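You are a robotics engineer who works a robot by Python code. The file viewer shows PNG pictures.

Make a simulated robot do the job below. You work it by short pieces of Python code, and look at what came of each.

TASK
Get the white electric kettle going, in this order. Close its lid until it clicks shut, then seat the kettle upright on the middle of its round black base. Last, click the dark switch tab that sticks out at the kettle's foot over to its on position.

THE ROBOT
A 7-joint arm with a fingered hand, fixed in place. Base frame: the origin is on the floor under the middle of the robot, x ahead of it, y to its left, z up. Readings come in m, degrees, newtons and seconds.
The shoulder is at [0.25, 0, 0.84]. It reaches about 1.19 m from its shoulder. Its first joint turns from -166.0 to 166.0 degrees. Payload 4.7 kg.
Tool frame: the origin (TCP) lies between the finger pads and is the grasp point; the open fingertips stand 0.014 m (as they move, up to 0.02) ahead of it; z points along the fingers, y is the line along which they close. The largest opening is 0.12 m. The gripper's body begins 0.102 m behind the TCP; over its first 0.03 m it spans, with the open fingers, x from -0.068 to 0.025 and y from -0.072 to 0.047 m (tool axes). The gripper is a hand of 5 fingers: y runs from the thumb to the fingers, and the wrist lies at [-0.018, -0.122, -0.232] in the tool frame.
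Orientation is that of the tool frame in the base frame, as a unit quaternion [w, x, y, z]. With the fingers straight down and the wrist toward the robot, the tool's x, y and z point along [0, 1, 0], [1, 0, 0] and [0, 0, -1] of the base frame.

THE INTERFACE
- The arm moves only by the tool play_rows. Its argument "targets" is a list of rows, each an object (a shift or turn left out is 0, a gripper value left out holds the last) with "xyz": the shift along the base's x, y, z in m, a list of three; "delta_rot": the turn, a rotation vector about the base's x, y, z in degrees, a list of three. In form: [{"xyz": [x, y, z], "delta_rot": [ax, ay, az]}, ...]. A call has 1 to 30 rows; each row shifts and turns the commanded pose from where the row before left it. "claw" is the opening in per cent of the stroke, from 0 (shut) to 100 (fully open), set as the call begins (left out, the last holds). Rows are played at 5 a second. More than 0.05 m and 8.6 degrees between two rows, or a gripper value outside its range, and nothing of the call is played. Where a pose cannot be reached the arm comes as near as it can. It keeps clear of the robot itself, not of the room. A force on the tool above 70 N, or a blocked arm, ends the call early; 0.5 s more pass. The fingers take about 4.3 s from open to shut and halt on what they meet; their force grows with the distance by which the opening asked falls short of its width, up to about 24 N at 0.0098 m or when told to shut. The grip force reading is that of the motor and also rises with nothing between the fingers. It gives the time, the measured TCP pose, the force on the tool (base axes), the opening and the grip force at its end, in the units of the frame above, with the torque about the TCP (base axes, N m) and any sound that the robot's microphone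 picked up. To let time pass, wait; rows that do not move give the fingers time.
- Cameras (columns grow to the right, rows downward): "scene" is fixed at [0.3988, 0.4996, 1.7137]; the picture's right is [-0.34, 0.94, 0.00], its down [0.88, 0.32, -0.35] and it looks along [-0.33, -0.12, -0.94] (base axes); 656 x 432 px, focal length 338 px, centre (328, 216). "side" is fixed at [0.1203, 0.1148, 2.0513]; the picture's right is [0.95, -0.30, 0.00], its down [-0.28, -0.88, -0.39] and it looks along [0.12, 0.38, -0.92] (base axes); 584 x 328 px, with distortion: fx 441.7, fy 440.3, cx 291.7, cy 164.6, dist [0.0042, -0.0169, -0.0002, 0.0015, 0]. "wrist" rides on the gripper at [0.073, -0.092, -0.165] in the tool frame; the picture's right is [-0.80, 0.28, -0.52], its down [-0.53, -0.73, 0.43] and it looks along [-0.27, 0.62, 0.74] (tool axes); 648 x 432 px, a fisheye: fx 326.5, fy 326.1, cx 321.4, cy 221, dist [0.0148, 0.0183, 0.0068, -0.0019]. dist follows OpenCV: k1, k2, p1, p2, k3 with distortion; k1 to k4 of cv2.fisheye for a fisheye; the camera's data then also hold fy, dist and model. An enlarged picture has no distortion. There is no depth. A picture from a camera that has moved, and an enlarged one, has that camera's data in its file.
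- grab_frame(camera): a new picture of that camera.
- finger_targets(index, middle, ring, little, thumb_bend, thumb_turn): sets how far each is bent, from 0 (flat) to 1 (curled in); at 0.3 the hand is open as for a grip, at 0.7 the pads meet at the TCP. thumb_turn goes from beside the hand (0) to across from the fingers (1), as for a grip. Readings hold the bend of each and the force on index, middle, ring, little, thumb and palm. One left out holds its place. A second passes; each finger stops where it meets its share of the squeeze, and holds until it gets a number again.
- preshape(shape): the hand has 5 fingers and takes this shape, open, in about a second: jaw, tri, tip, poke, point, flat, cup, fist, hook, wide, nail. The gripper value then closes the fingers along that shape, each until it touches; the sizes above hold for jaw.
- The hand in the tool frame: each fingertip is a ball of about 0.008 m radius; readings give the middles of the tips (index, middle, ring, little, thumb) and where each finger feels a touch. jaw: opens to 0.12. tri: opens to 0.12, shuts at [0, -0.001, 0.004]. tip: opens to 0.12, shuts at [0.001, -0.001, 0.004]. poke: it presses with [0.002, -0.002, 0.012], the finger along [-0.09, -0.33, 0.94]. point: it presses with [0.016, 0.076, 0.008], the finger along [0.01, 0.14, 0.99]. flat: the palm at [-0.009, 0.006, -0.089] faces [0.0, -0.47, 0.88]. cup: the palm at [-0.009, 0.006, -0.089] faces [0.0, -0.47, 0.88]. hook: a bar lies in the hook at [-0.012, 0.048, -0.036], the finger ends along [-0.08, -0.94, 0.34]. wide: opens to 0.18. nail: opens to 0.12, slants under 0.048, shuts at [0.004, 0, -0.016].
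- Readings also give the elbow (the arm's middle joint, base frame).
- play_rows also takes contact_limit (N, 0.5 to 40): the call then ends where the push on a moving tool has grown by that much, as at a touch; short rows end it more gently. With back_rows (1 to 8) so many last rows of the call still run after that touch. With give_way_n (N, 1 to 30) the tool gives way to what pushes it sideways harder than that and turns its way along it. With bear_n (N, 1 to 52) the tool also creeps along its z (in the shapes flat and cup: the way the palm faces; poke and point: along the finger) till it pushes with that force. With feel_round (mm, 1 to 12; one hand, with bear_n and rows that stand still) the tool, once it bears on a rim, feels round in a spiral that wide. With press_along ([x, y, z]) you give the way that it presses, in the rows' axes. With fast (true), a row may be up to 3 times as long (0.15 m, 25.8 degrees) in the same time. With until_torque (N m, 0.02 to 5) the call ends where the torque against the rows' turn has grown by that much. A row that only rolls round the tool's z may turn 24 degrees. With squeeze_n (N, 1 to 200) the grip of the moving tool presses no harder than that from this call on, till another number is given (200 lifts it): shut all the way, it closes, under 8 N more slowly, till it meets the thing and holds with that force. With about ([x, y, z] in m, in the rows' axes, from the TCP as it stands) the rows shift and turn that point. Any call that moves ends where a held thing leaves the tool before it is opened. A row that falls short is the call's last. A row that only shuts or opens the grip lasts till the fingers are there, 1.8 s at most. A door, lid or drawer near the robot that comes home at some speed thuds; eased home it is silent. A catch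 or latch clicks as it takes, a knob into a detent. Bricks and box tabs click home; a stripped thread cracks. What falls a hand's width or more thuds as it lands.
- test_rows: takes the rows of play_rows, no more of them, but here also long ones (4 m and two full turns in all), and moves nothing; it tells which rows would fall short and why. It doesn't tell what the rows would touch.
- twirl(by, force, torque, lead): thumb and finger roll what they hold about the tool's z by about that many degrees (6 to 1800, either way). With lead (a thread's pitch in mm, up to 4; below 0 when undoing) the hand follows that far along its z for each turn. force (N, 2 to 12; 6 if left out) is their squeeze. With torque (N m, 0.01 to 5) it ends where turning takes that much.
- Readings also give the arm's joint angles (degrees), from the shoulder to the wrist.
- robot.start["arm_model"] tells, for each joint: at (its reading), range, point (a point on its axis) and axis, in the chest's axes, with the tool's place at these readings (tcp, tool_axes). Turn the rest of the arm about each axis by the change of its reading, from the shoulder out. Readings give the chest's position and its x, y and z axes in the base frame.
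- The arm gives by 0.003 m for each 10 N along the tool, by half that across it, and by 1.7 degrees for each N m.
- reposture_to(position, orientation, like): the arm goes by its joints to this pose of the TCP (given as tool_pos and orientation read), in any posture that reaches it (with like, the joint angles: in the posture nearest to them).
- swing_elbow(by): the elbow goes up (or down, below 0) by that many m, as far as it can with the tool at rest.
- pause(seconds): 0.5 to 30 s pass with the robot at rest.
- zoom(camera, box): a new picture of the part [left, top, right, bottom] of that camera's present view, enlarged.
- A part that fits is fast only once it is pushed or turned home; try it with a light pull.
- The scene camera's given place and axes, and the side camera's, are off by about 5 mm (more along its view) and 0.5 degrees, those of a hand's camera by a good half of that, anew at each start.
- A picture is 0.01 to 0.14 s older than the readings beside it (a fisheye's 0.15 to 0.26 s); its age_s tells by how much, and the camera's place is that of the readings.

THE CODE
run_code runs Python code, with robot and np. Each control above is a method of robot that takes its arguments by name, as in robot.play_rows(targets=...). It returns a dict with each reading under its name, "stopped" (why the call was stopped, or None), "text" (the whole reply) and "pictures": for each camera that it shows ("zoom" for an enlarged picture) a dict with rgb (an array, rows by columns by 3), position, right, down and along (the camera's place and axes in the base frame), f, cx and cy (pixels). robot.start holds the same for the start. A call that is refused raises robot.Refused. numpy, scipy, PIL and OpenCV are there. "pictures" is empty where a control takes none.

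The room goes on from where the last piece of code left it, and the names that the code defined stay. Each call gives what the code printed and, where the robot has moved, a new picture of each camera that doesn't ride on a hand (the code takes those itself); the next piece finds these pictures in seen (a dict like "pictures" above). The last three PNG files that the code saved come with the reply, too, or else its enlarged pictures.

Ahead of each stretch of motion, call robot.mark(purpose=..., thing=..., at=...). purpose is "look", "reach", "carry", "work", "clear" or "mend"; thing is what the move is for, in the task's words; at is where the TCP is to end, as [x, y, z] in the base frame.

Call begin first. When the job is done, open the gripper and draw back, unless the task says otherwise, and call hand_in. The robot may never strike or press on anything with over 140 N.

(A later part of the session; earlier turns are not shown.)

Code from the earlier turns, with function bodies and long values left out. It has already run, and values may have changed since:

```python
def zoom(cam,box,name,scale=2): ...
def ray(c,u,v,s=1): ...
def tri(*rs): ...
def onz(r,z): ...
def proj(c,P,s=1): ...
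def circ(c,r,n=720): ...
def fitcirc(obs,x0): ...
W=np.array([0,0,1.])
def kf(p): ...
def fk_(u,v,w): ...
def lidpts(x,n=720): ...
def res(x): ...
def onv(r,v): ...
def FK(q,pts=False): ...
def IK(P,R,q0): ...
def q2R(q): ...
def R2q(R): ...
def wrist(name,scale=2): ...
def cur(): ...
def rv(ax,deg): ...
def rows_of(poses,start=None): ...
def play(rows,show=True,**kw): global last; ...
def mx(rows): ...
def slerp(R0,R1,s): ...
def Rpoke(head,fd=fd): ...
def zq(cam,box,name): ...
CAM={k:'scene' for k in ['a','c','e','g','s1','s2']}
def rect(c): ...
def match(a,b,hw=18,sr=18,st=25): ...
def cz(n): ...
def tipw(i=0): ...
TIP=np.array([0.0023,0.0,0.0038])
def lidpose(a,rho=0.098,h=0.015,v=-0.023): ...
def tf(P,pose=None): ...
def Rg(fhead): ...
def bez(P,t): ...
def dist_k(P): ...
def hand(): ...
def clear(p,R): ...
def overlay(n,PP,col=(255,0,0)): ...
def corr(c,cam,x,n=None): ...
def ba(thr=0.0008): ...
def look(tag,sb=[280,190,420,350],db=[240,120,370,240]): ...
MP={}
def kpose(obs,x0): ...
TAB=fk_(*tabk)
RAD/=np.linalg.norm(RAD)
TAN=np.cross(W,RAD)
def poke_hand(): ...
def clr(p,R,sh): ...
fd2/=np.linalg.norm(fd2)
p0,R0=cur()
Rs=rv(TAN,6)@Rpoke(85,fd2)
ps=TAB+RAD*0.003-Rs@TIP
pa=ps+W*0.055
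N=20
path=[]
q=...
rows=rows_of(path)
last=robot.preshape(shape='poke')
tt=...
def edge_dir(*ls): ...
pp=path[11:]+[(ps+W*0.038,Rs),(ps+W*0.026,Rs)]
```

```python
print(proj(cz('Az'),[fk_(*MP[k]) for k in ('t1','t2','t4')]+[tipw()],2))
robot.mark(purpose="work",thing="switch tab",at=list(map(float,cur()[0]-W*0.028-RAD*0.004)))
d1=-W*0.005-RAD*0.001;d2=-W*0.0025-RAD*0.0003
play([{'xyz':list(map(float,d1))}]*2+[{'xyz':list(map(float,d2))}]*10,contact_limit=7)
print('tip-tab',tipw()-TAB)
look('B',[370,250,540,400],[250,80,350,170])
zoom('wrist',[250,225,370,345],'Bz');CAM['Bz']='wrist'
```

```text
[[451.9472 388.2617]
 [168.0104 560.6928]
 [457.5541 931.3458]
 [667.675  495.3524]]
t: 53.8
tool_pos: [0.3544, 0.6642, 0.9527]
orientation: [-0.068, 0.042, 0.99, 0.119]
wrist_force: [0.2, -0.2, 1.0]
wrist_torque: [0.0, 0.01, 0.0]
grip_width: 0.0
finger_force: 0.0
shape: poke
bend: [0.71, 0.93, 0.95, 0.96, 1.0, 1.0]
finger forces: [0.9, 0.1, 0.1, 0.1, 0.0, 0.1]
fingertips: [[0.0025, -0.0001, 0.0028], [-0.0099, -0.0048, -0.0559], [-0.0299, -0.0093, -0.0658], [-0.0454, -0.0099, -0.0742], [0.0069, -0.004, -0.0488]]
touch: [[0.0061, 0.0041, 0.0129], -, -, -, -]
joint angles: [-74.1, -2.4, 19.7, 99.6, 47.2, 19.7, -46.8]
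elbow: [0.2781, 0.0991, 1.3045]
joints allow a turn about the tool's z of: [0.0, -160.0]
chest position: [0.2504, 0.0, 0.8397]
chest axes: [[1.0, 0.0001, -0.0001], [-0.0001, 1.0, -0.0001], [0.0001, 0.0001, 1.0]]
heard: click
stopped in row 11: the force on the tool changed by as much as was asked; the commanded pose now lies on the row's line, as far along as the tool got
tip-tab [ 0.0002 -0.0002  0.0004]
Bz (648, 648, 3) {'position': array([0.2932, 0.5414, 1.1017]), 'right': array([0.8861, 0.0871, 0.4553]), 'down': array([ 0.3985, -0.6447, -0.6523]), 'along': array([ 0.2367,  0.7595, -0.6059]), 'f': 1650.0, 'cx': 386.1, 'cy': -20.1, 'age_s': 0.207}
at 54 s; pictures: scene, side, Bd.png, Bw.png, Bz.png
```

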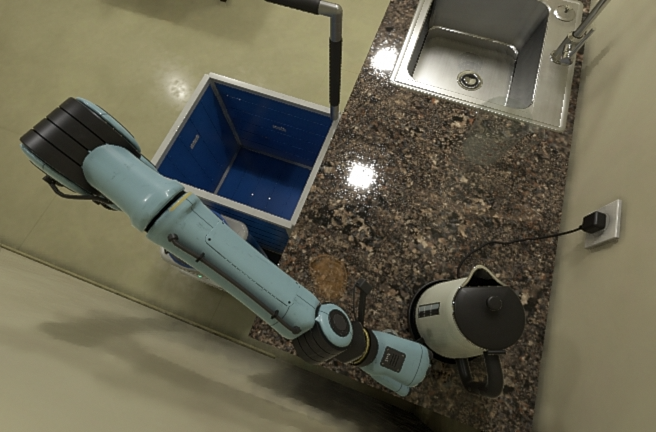

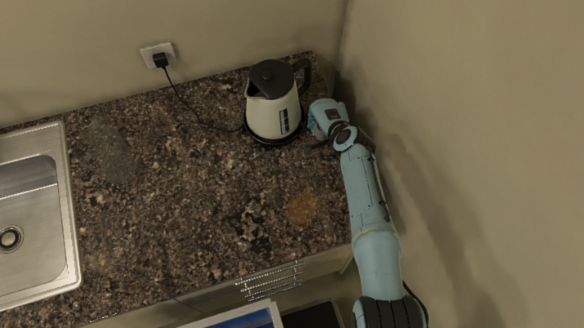

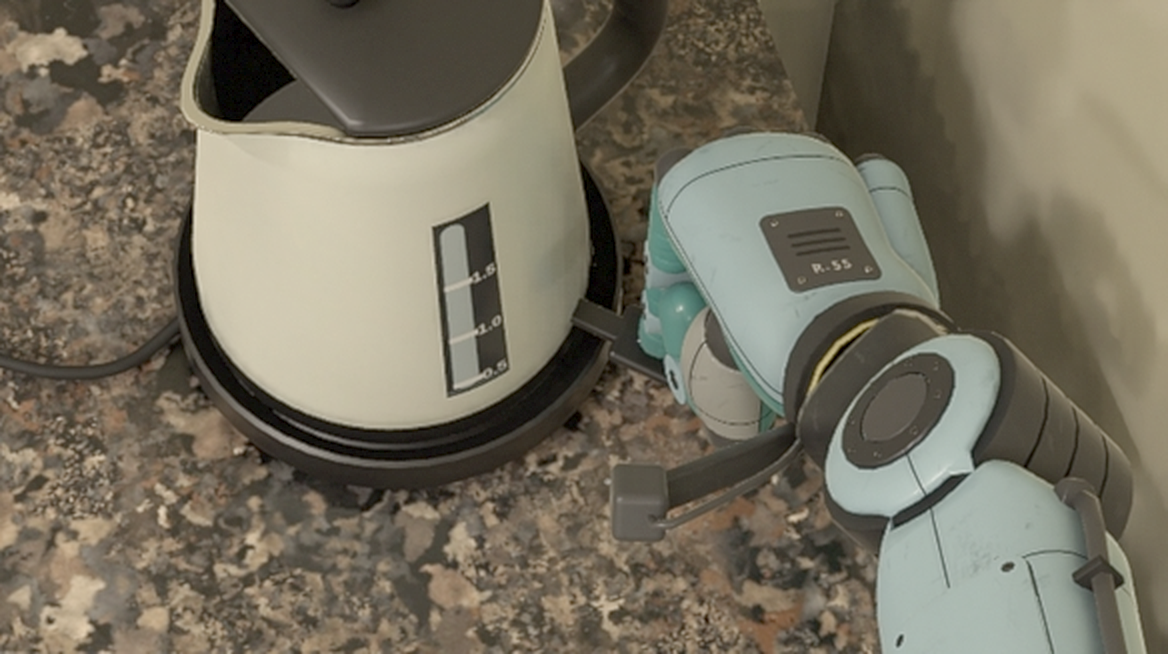

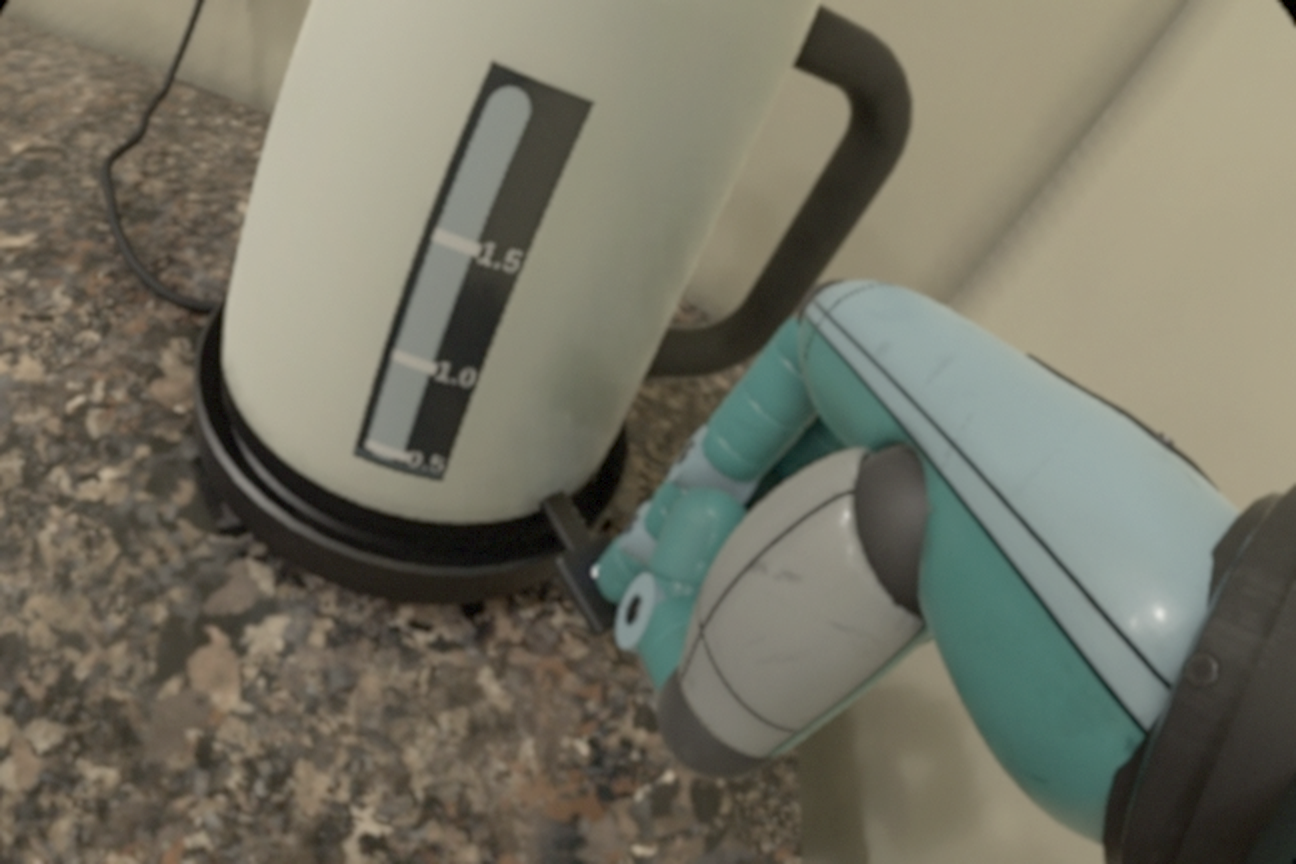

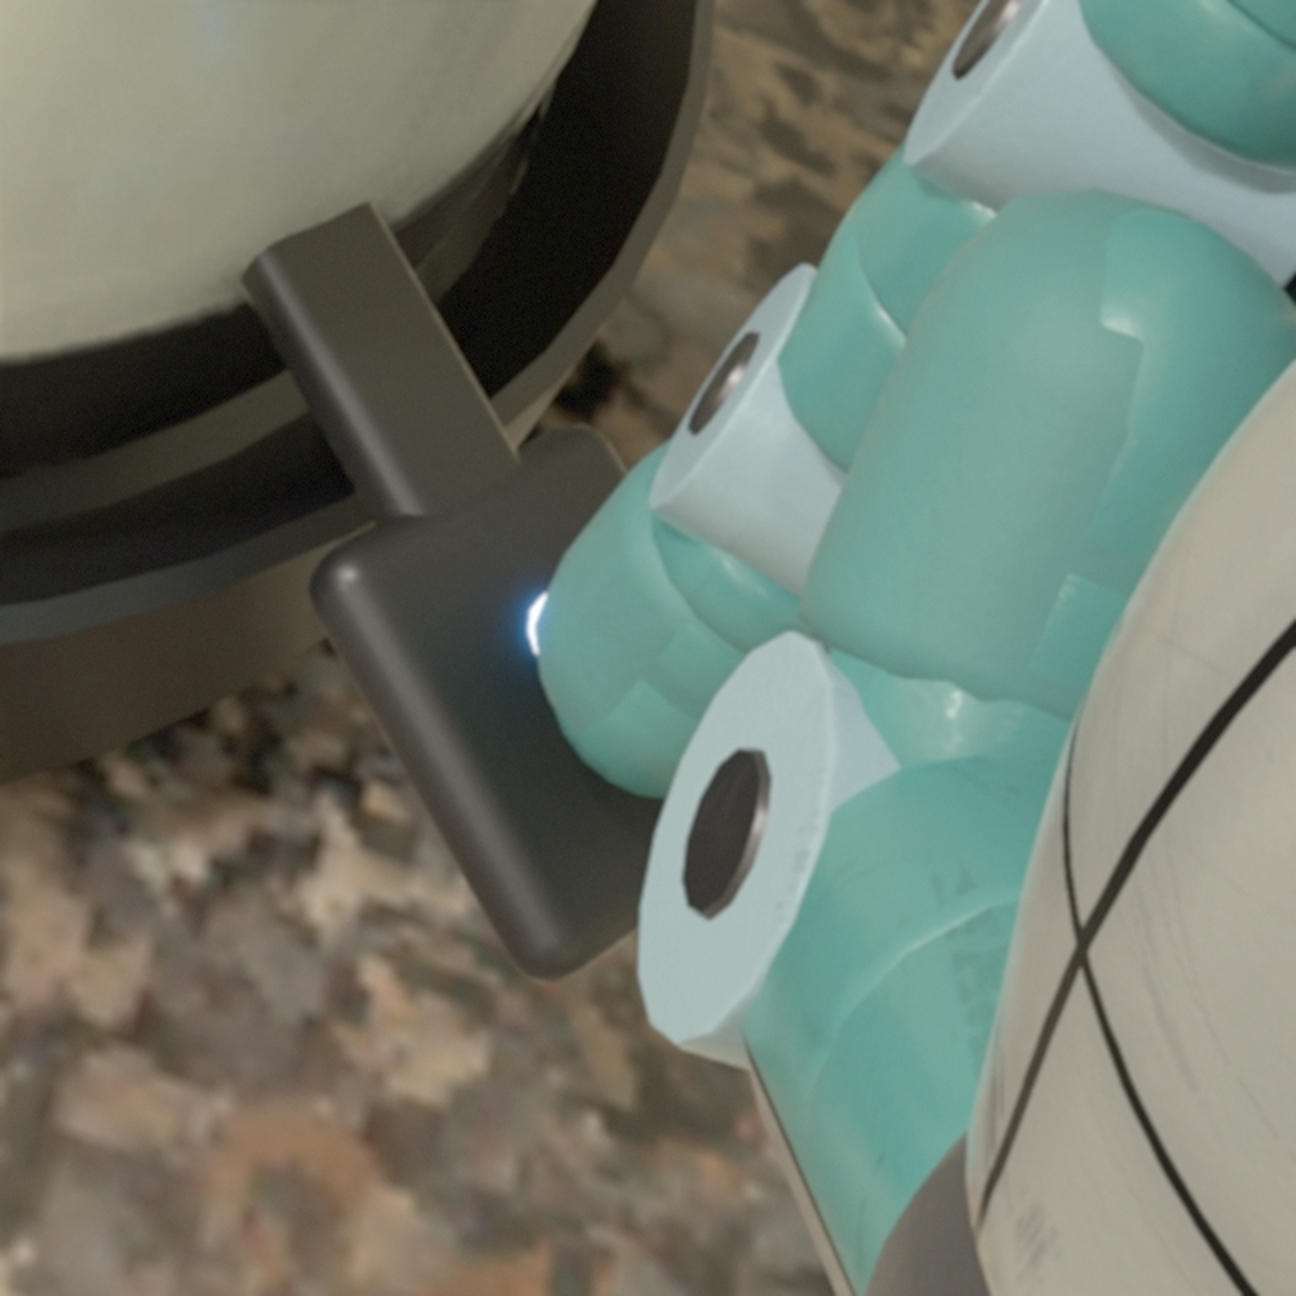

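```python
p0,R0=cur();pe=np.array([0.335,0.52,1.10])
robot.mark(purpose="clear",thing="switch tab",at=list(map(float,pe)))
N=9;pp=[(bez([p0,p0+[0.003,-0.005,0.10],pe],0.3*i/N+0.7*(1-np.cos(np.pi*i/N))/2),R0) for i in range(1,N+1)]
rows=rows_of(pp);t=robot.test_rows(targets=rows)['text'];print(mx(rows),t[:40],[clr(*p,'poke')[0] for p in pp])
if t.startswith('every row'):
    play(rows,show=False);print(last['tool_pos'],last['stopped'],last.get('heard'))
    last=robot.preshape(shape='jaw');print(last['text'])
    look('C',[370,250,540,400],[225,45,345,165])
```

```text
(9, np.float64(0.03369195584484872), np.float64(0.0)) every row is in reach
fingertips at the  [0.021, 0.025, 0.032, 0.044, 0.062, 0.086, 0.111, 0.13, 0.143]
[0.3359, 0.5203, 1.1003] None None
t: 57.1
tool_pos: [0.3359, 0.5204, 1.1003]
orientation: [-0.068, 0.043, 0.99, 0.119]
wrist_force: [-0.4, -0.4, -0.4]
wrist_torque: [0.01, -0.05, 0.02]
grip_width: 0.1093
finger_force: 0.1
shape: jaw
bend: [0.33, 0.36, 0.33, 0.4, 0.34, 0.98]
finger forces: [0.0, 0.0, 0.1, 0.0, 0.1, 0.2]
fingertips: [[0.0055, 0.0613, 0.0063], [-0.0134, 0.0582, 0.0055], [-0.0336, 0.0635, 0.0011], [-0.0517, 0.0578, -0.0174], [0.0013, -0.0655, 0.0031]]
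joint angles: [-70.9, -18.1, 9.4, 107.7, 29.5, 35.9, -28.2]
elbow: [0.2279, -0.0665, 1.3193]
chest position: [0.2504, 0.0, 0.8397]
chest axes: [[1.0, 0.0, -0.0001], [0.0, 1.0, -0.0001], [0.0001, 0.0001, 1.0]]
at 57 s; pictures: scene, side, Cs.png, Cd.png, Cw.png
```

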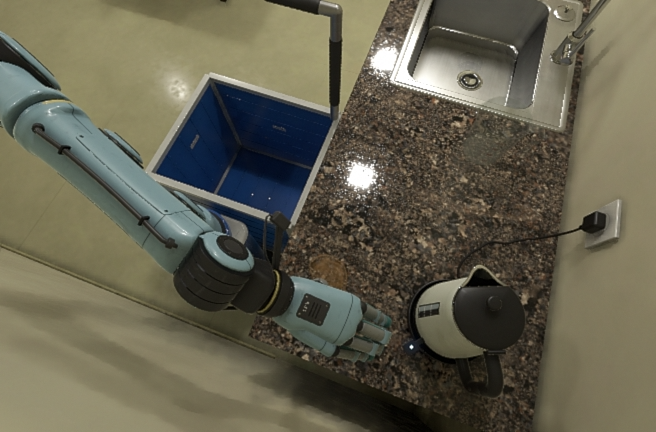

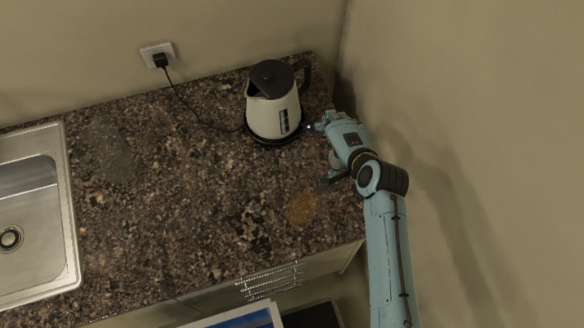

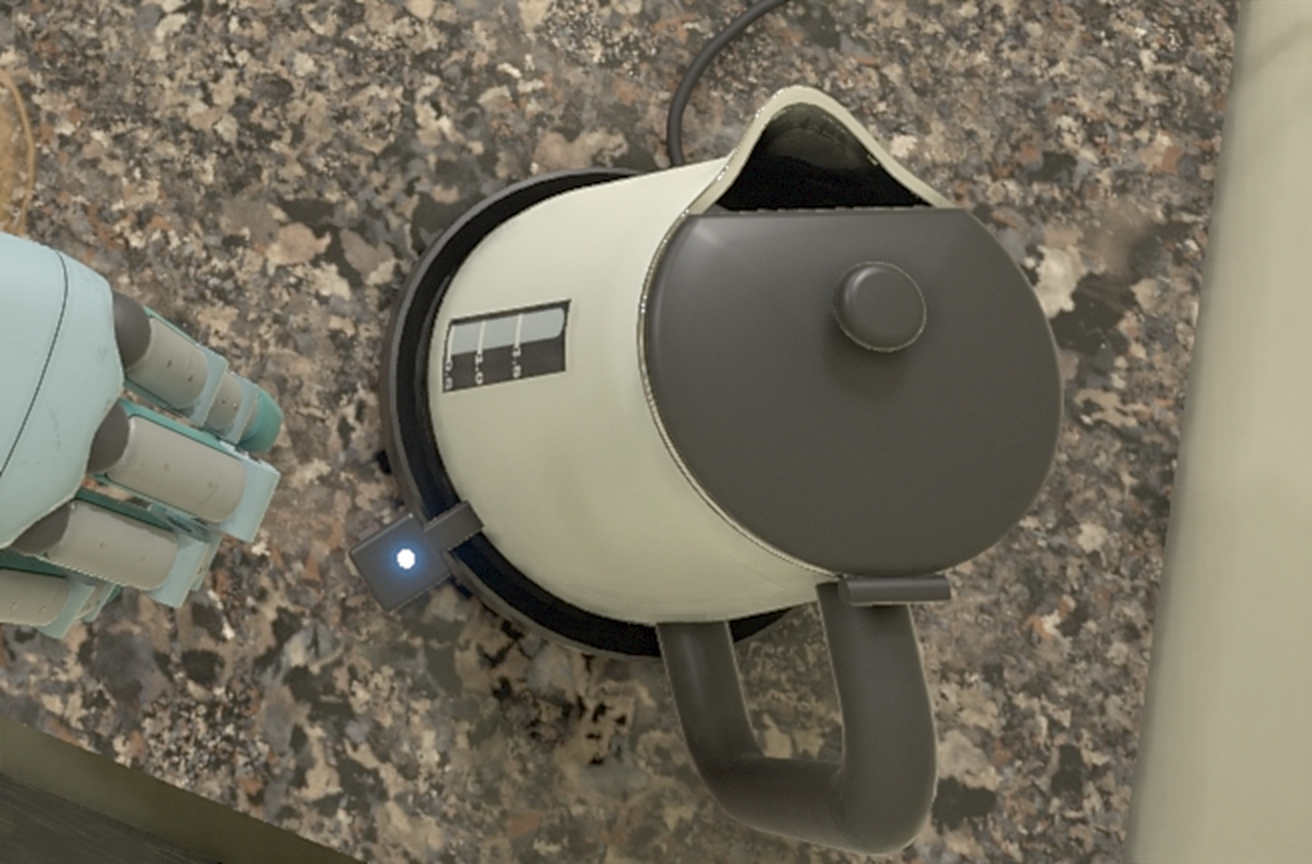

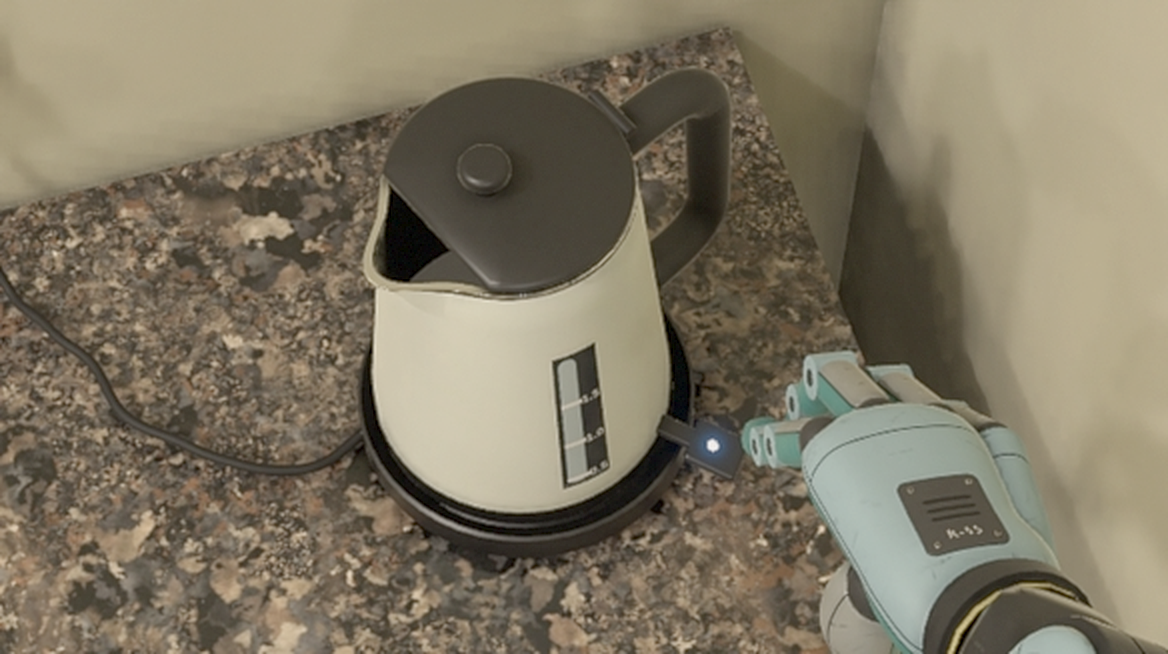

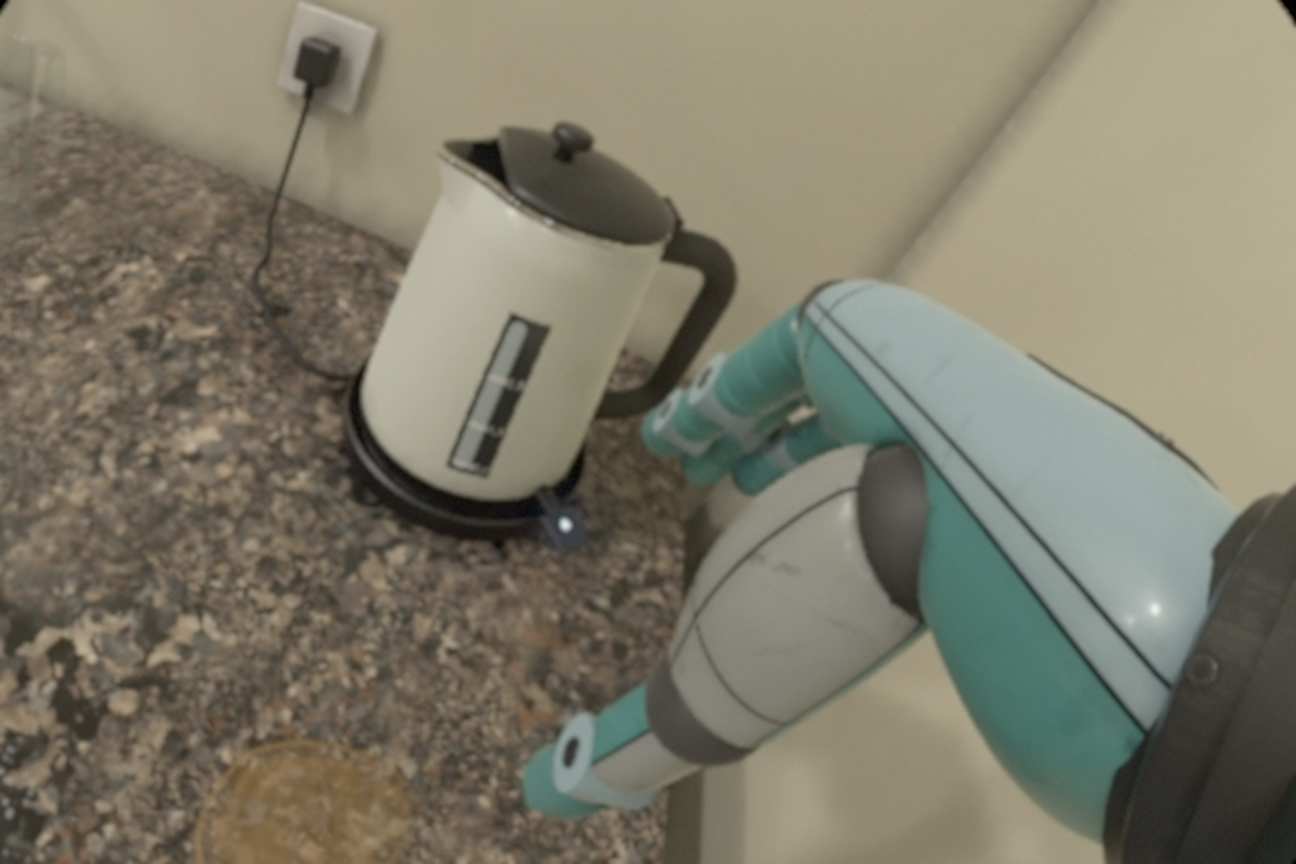

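Request:
hand_in()

```text
Handed in.
```

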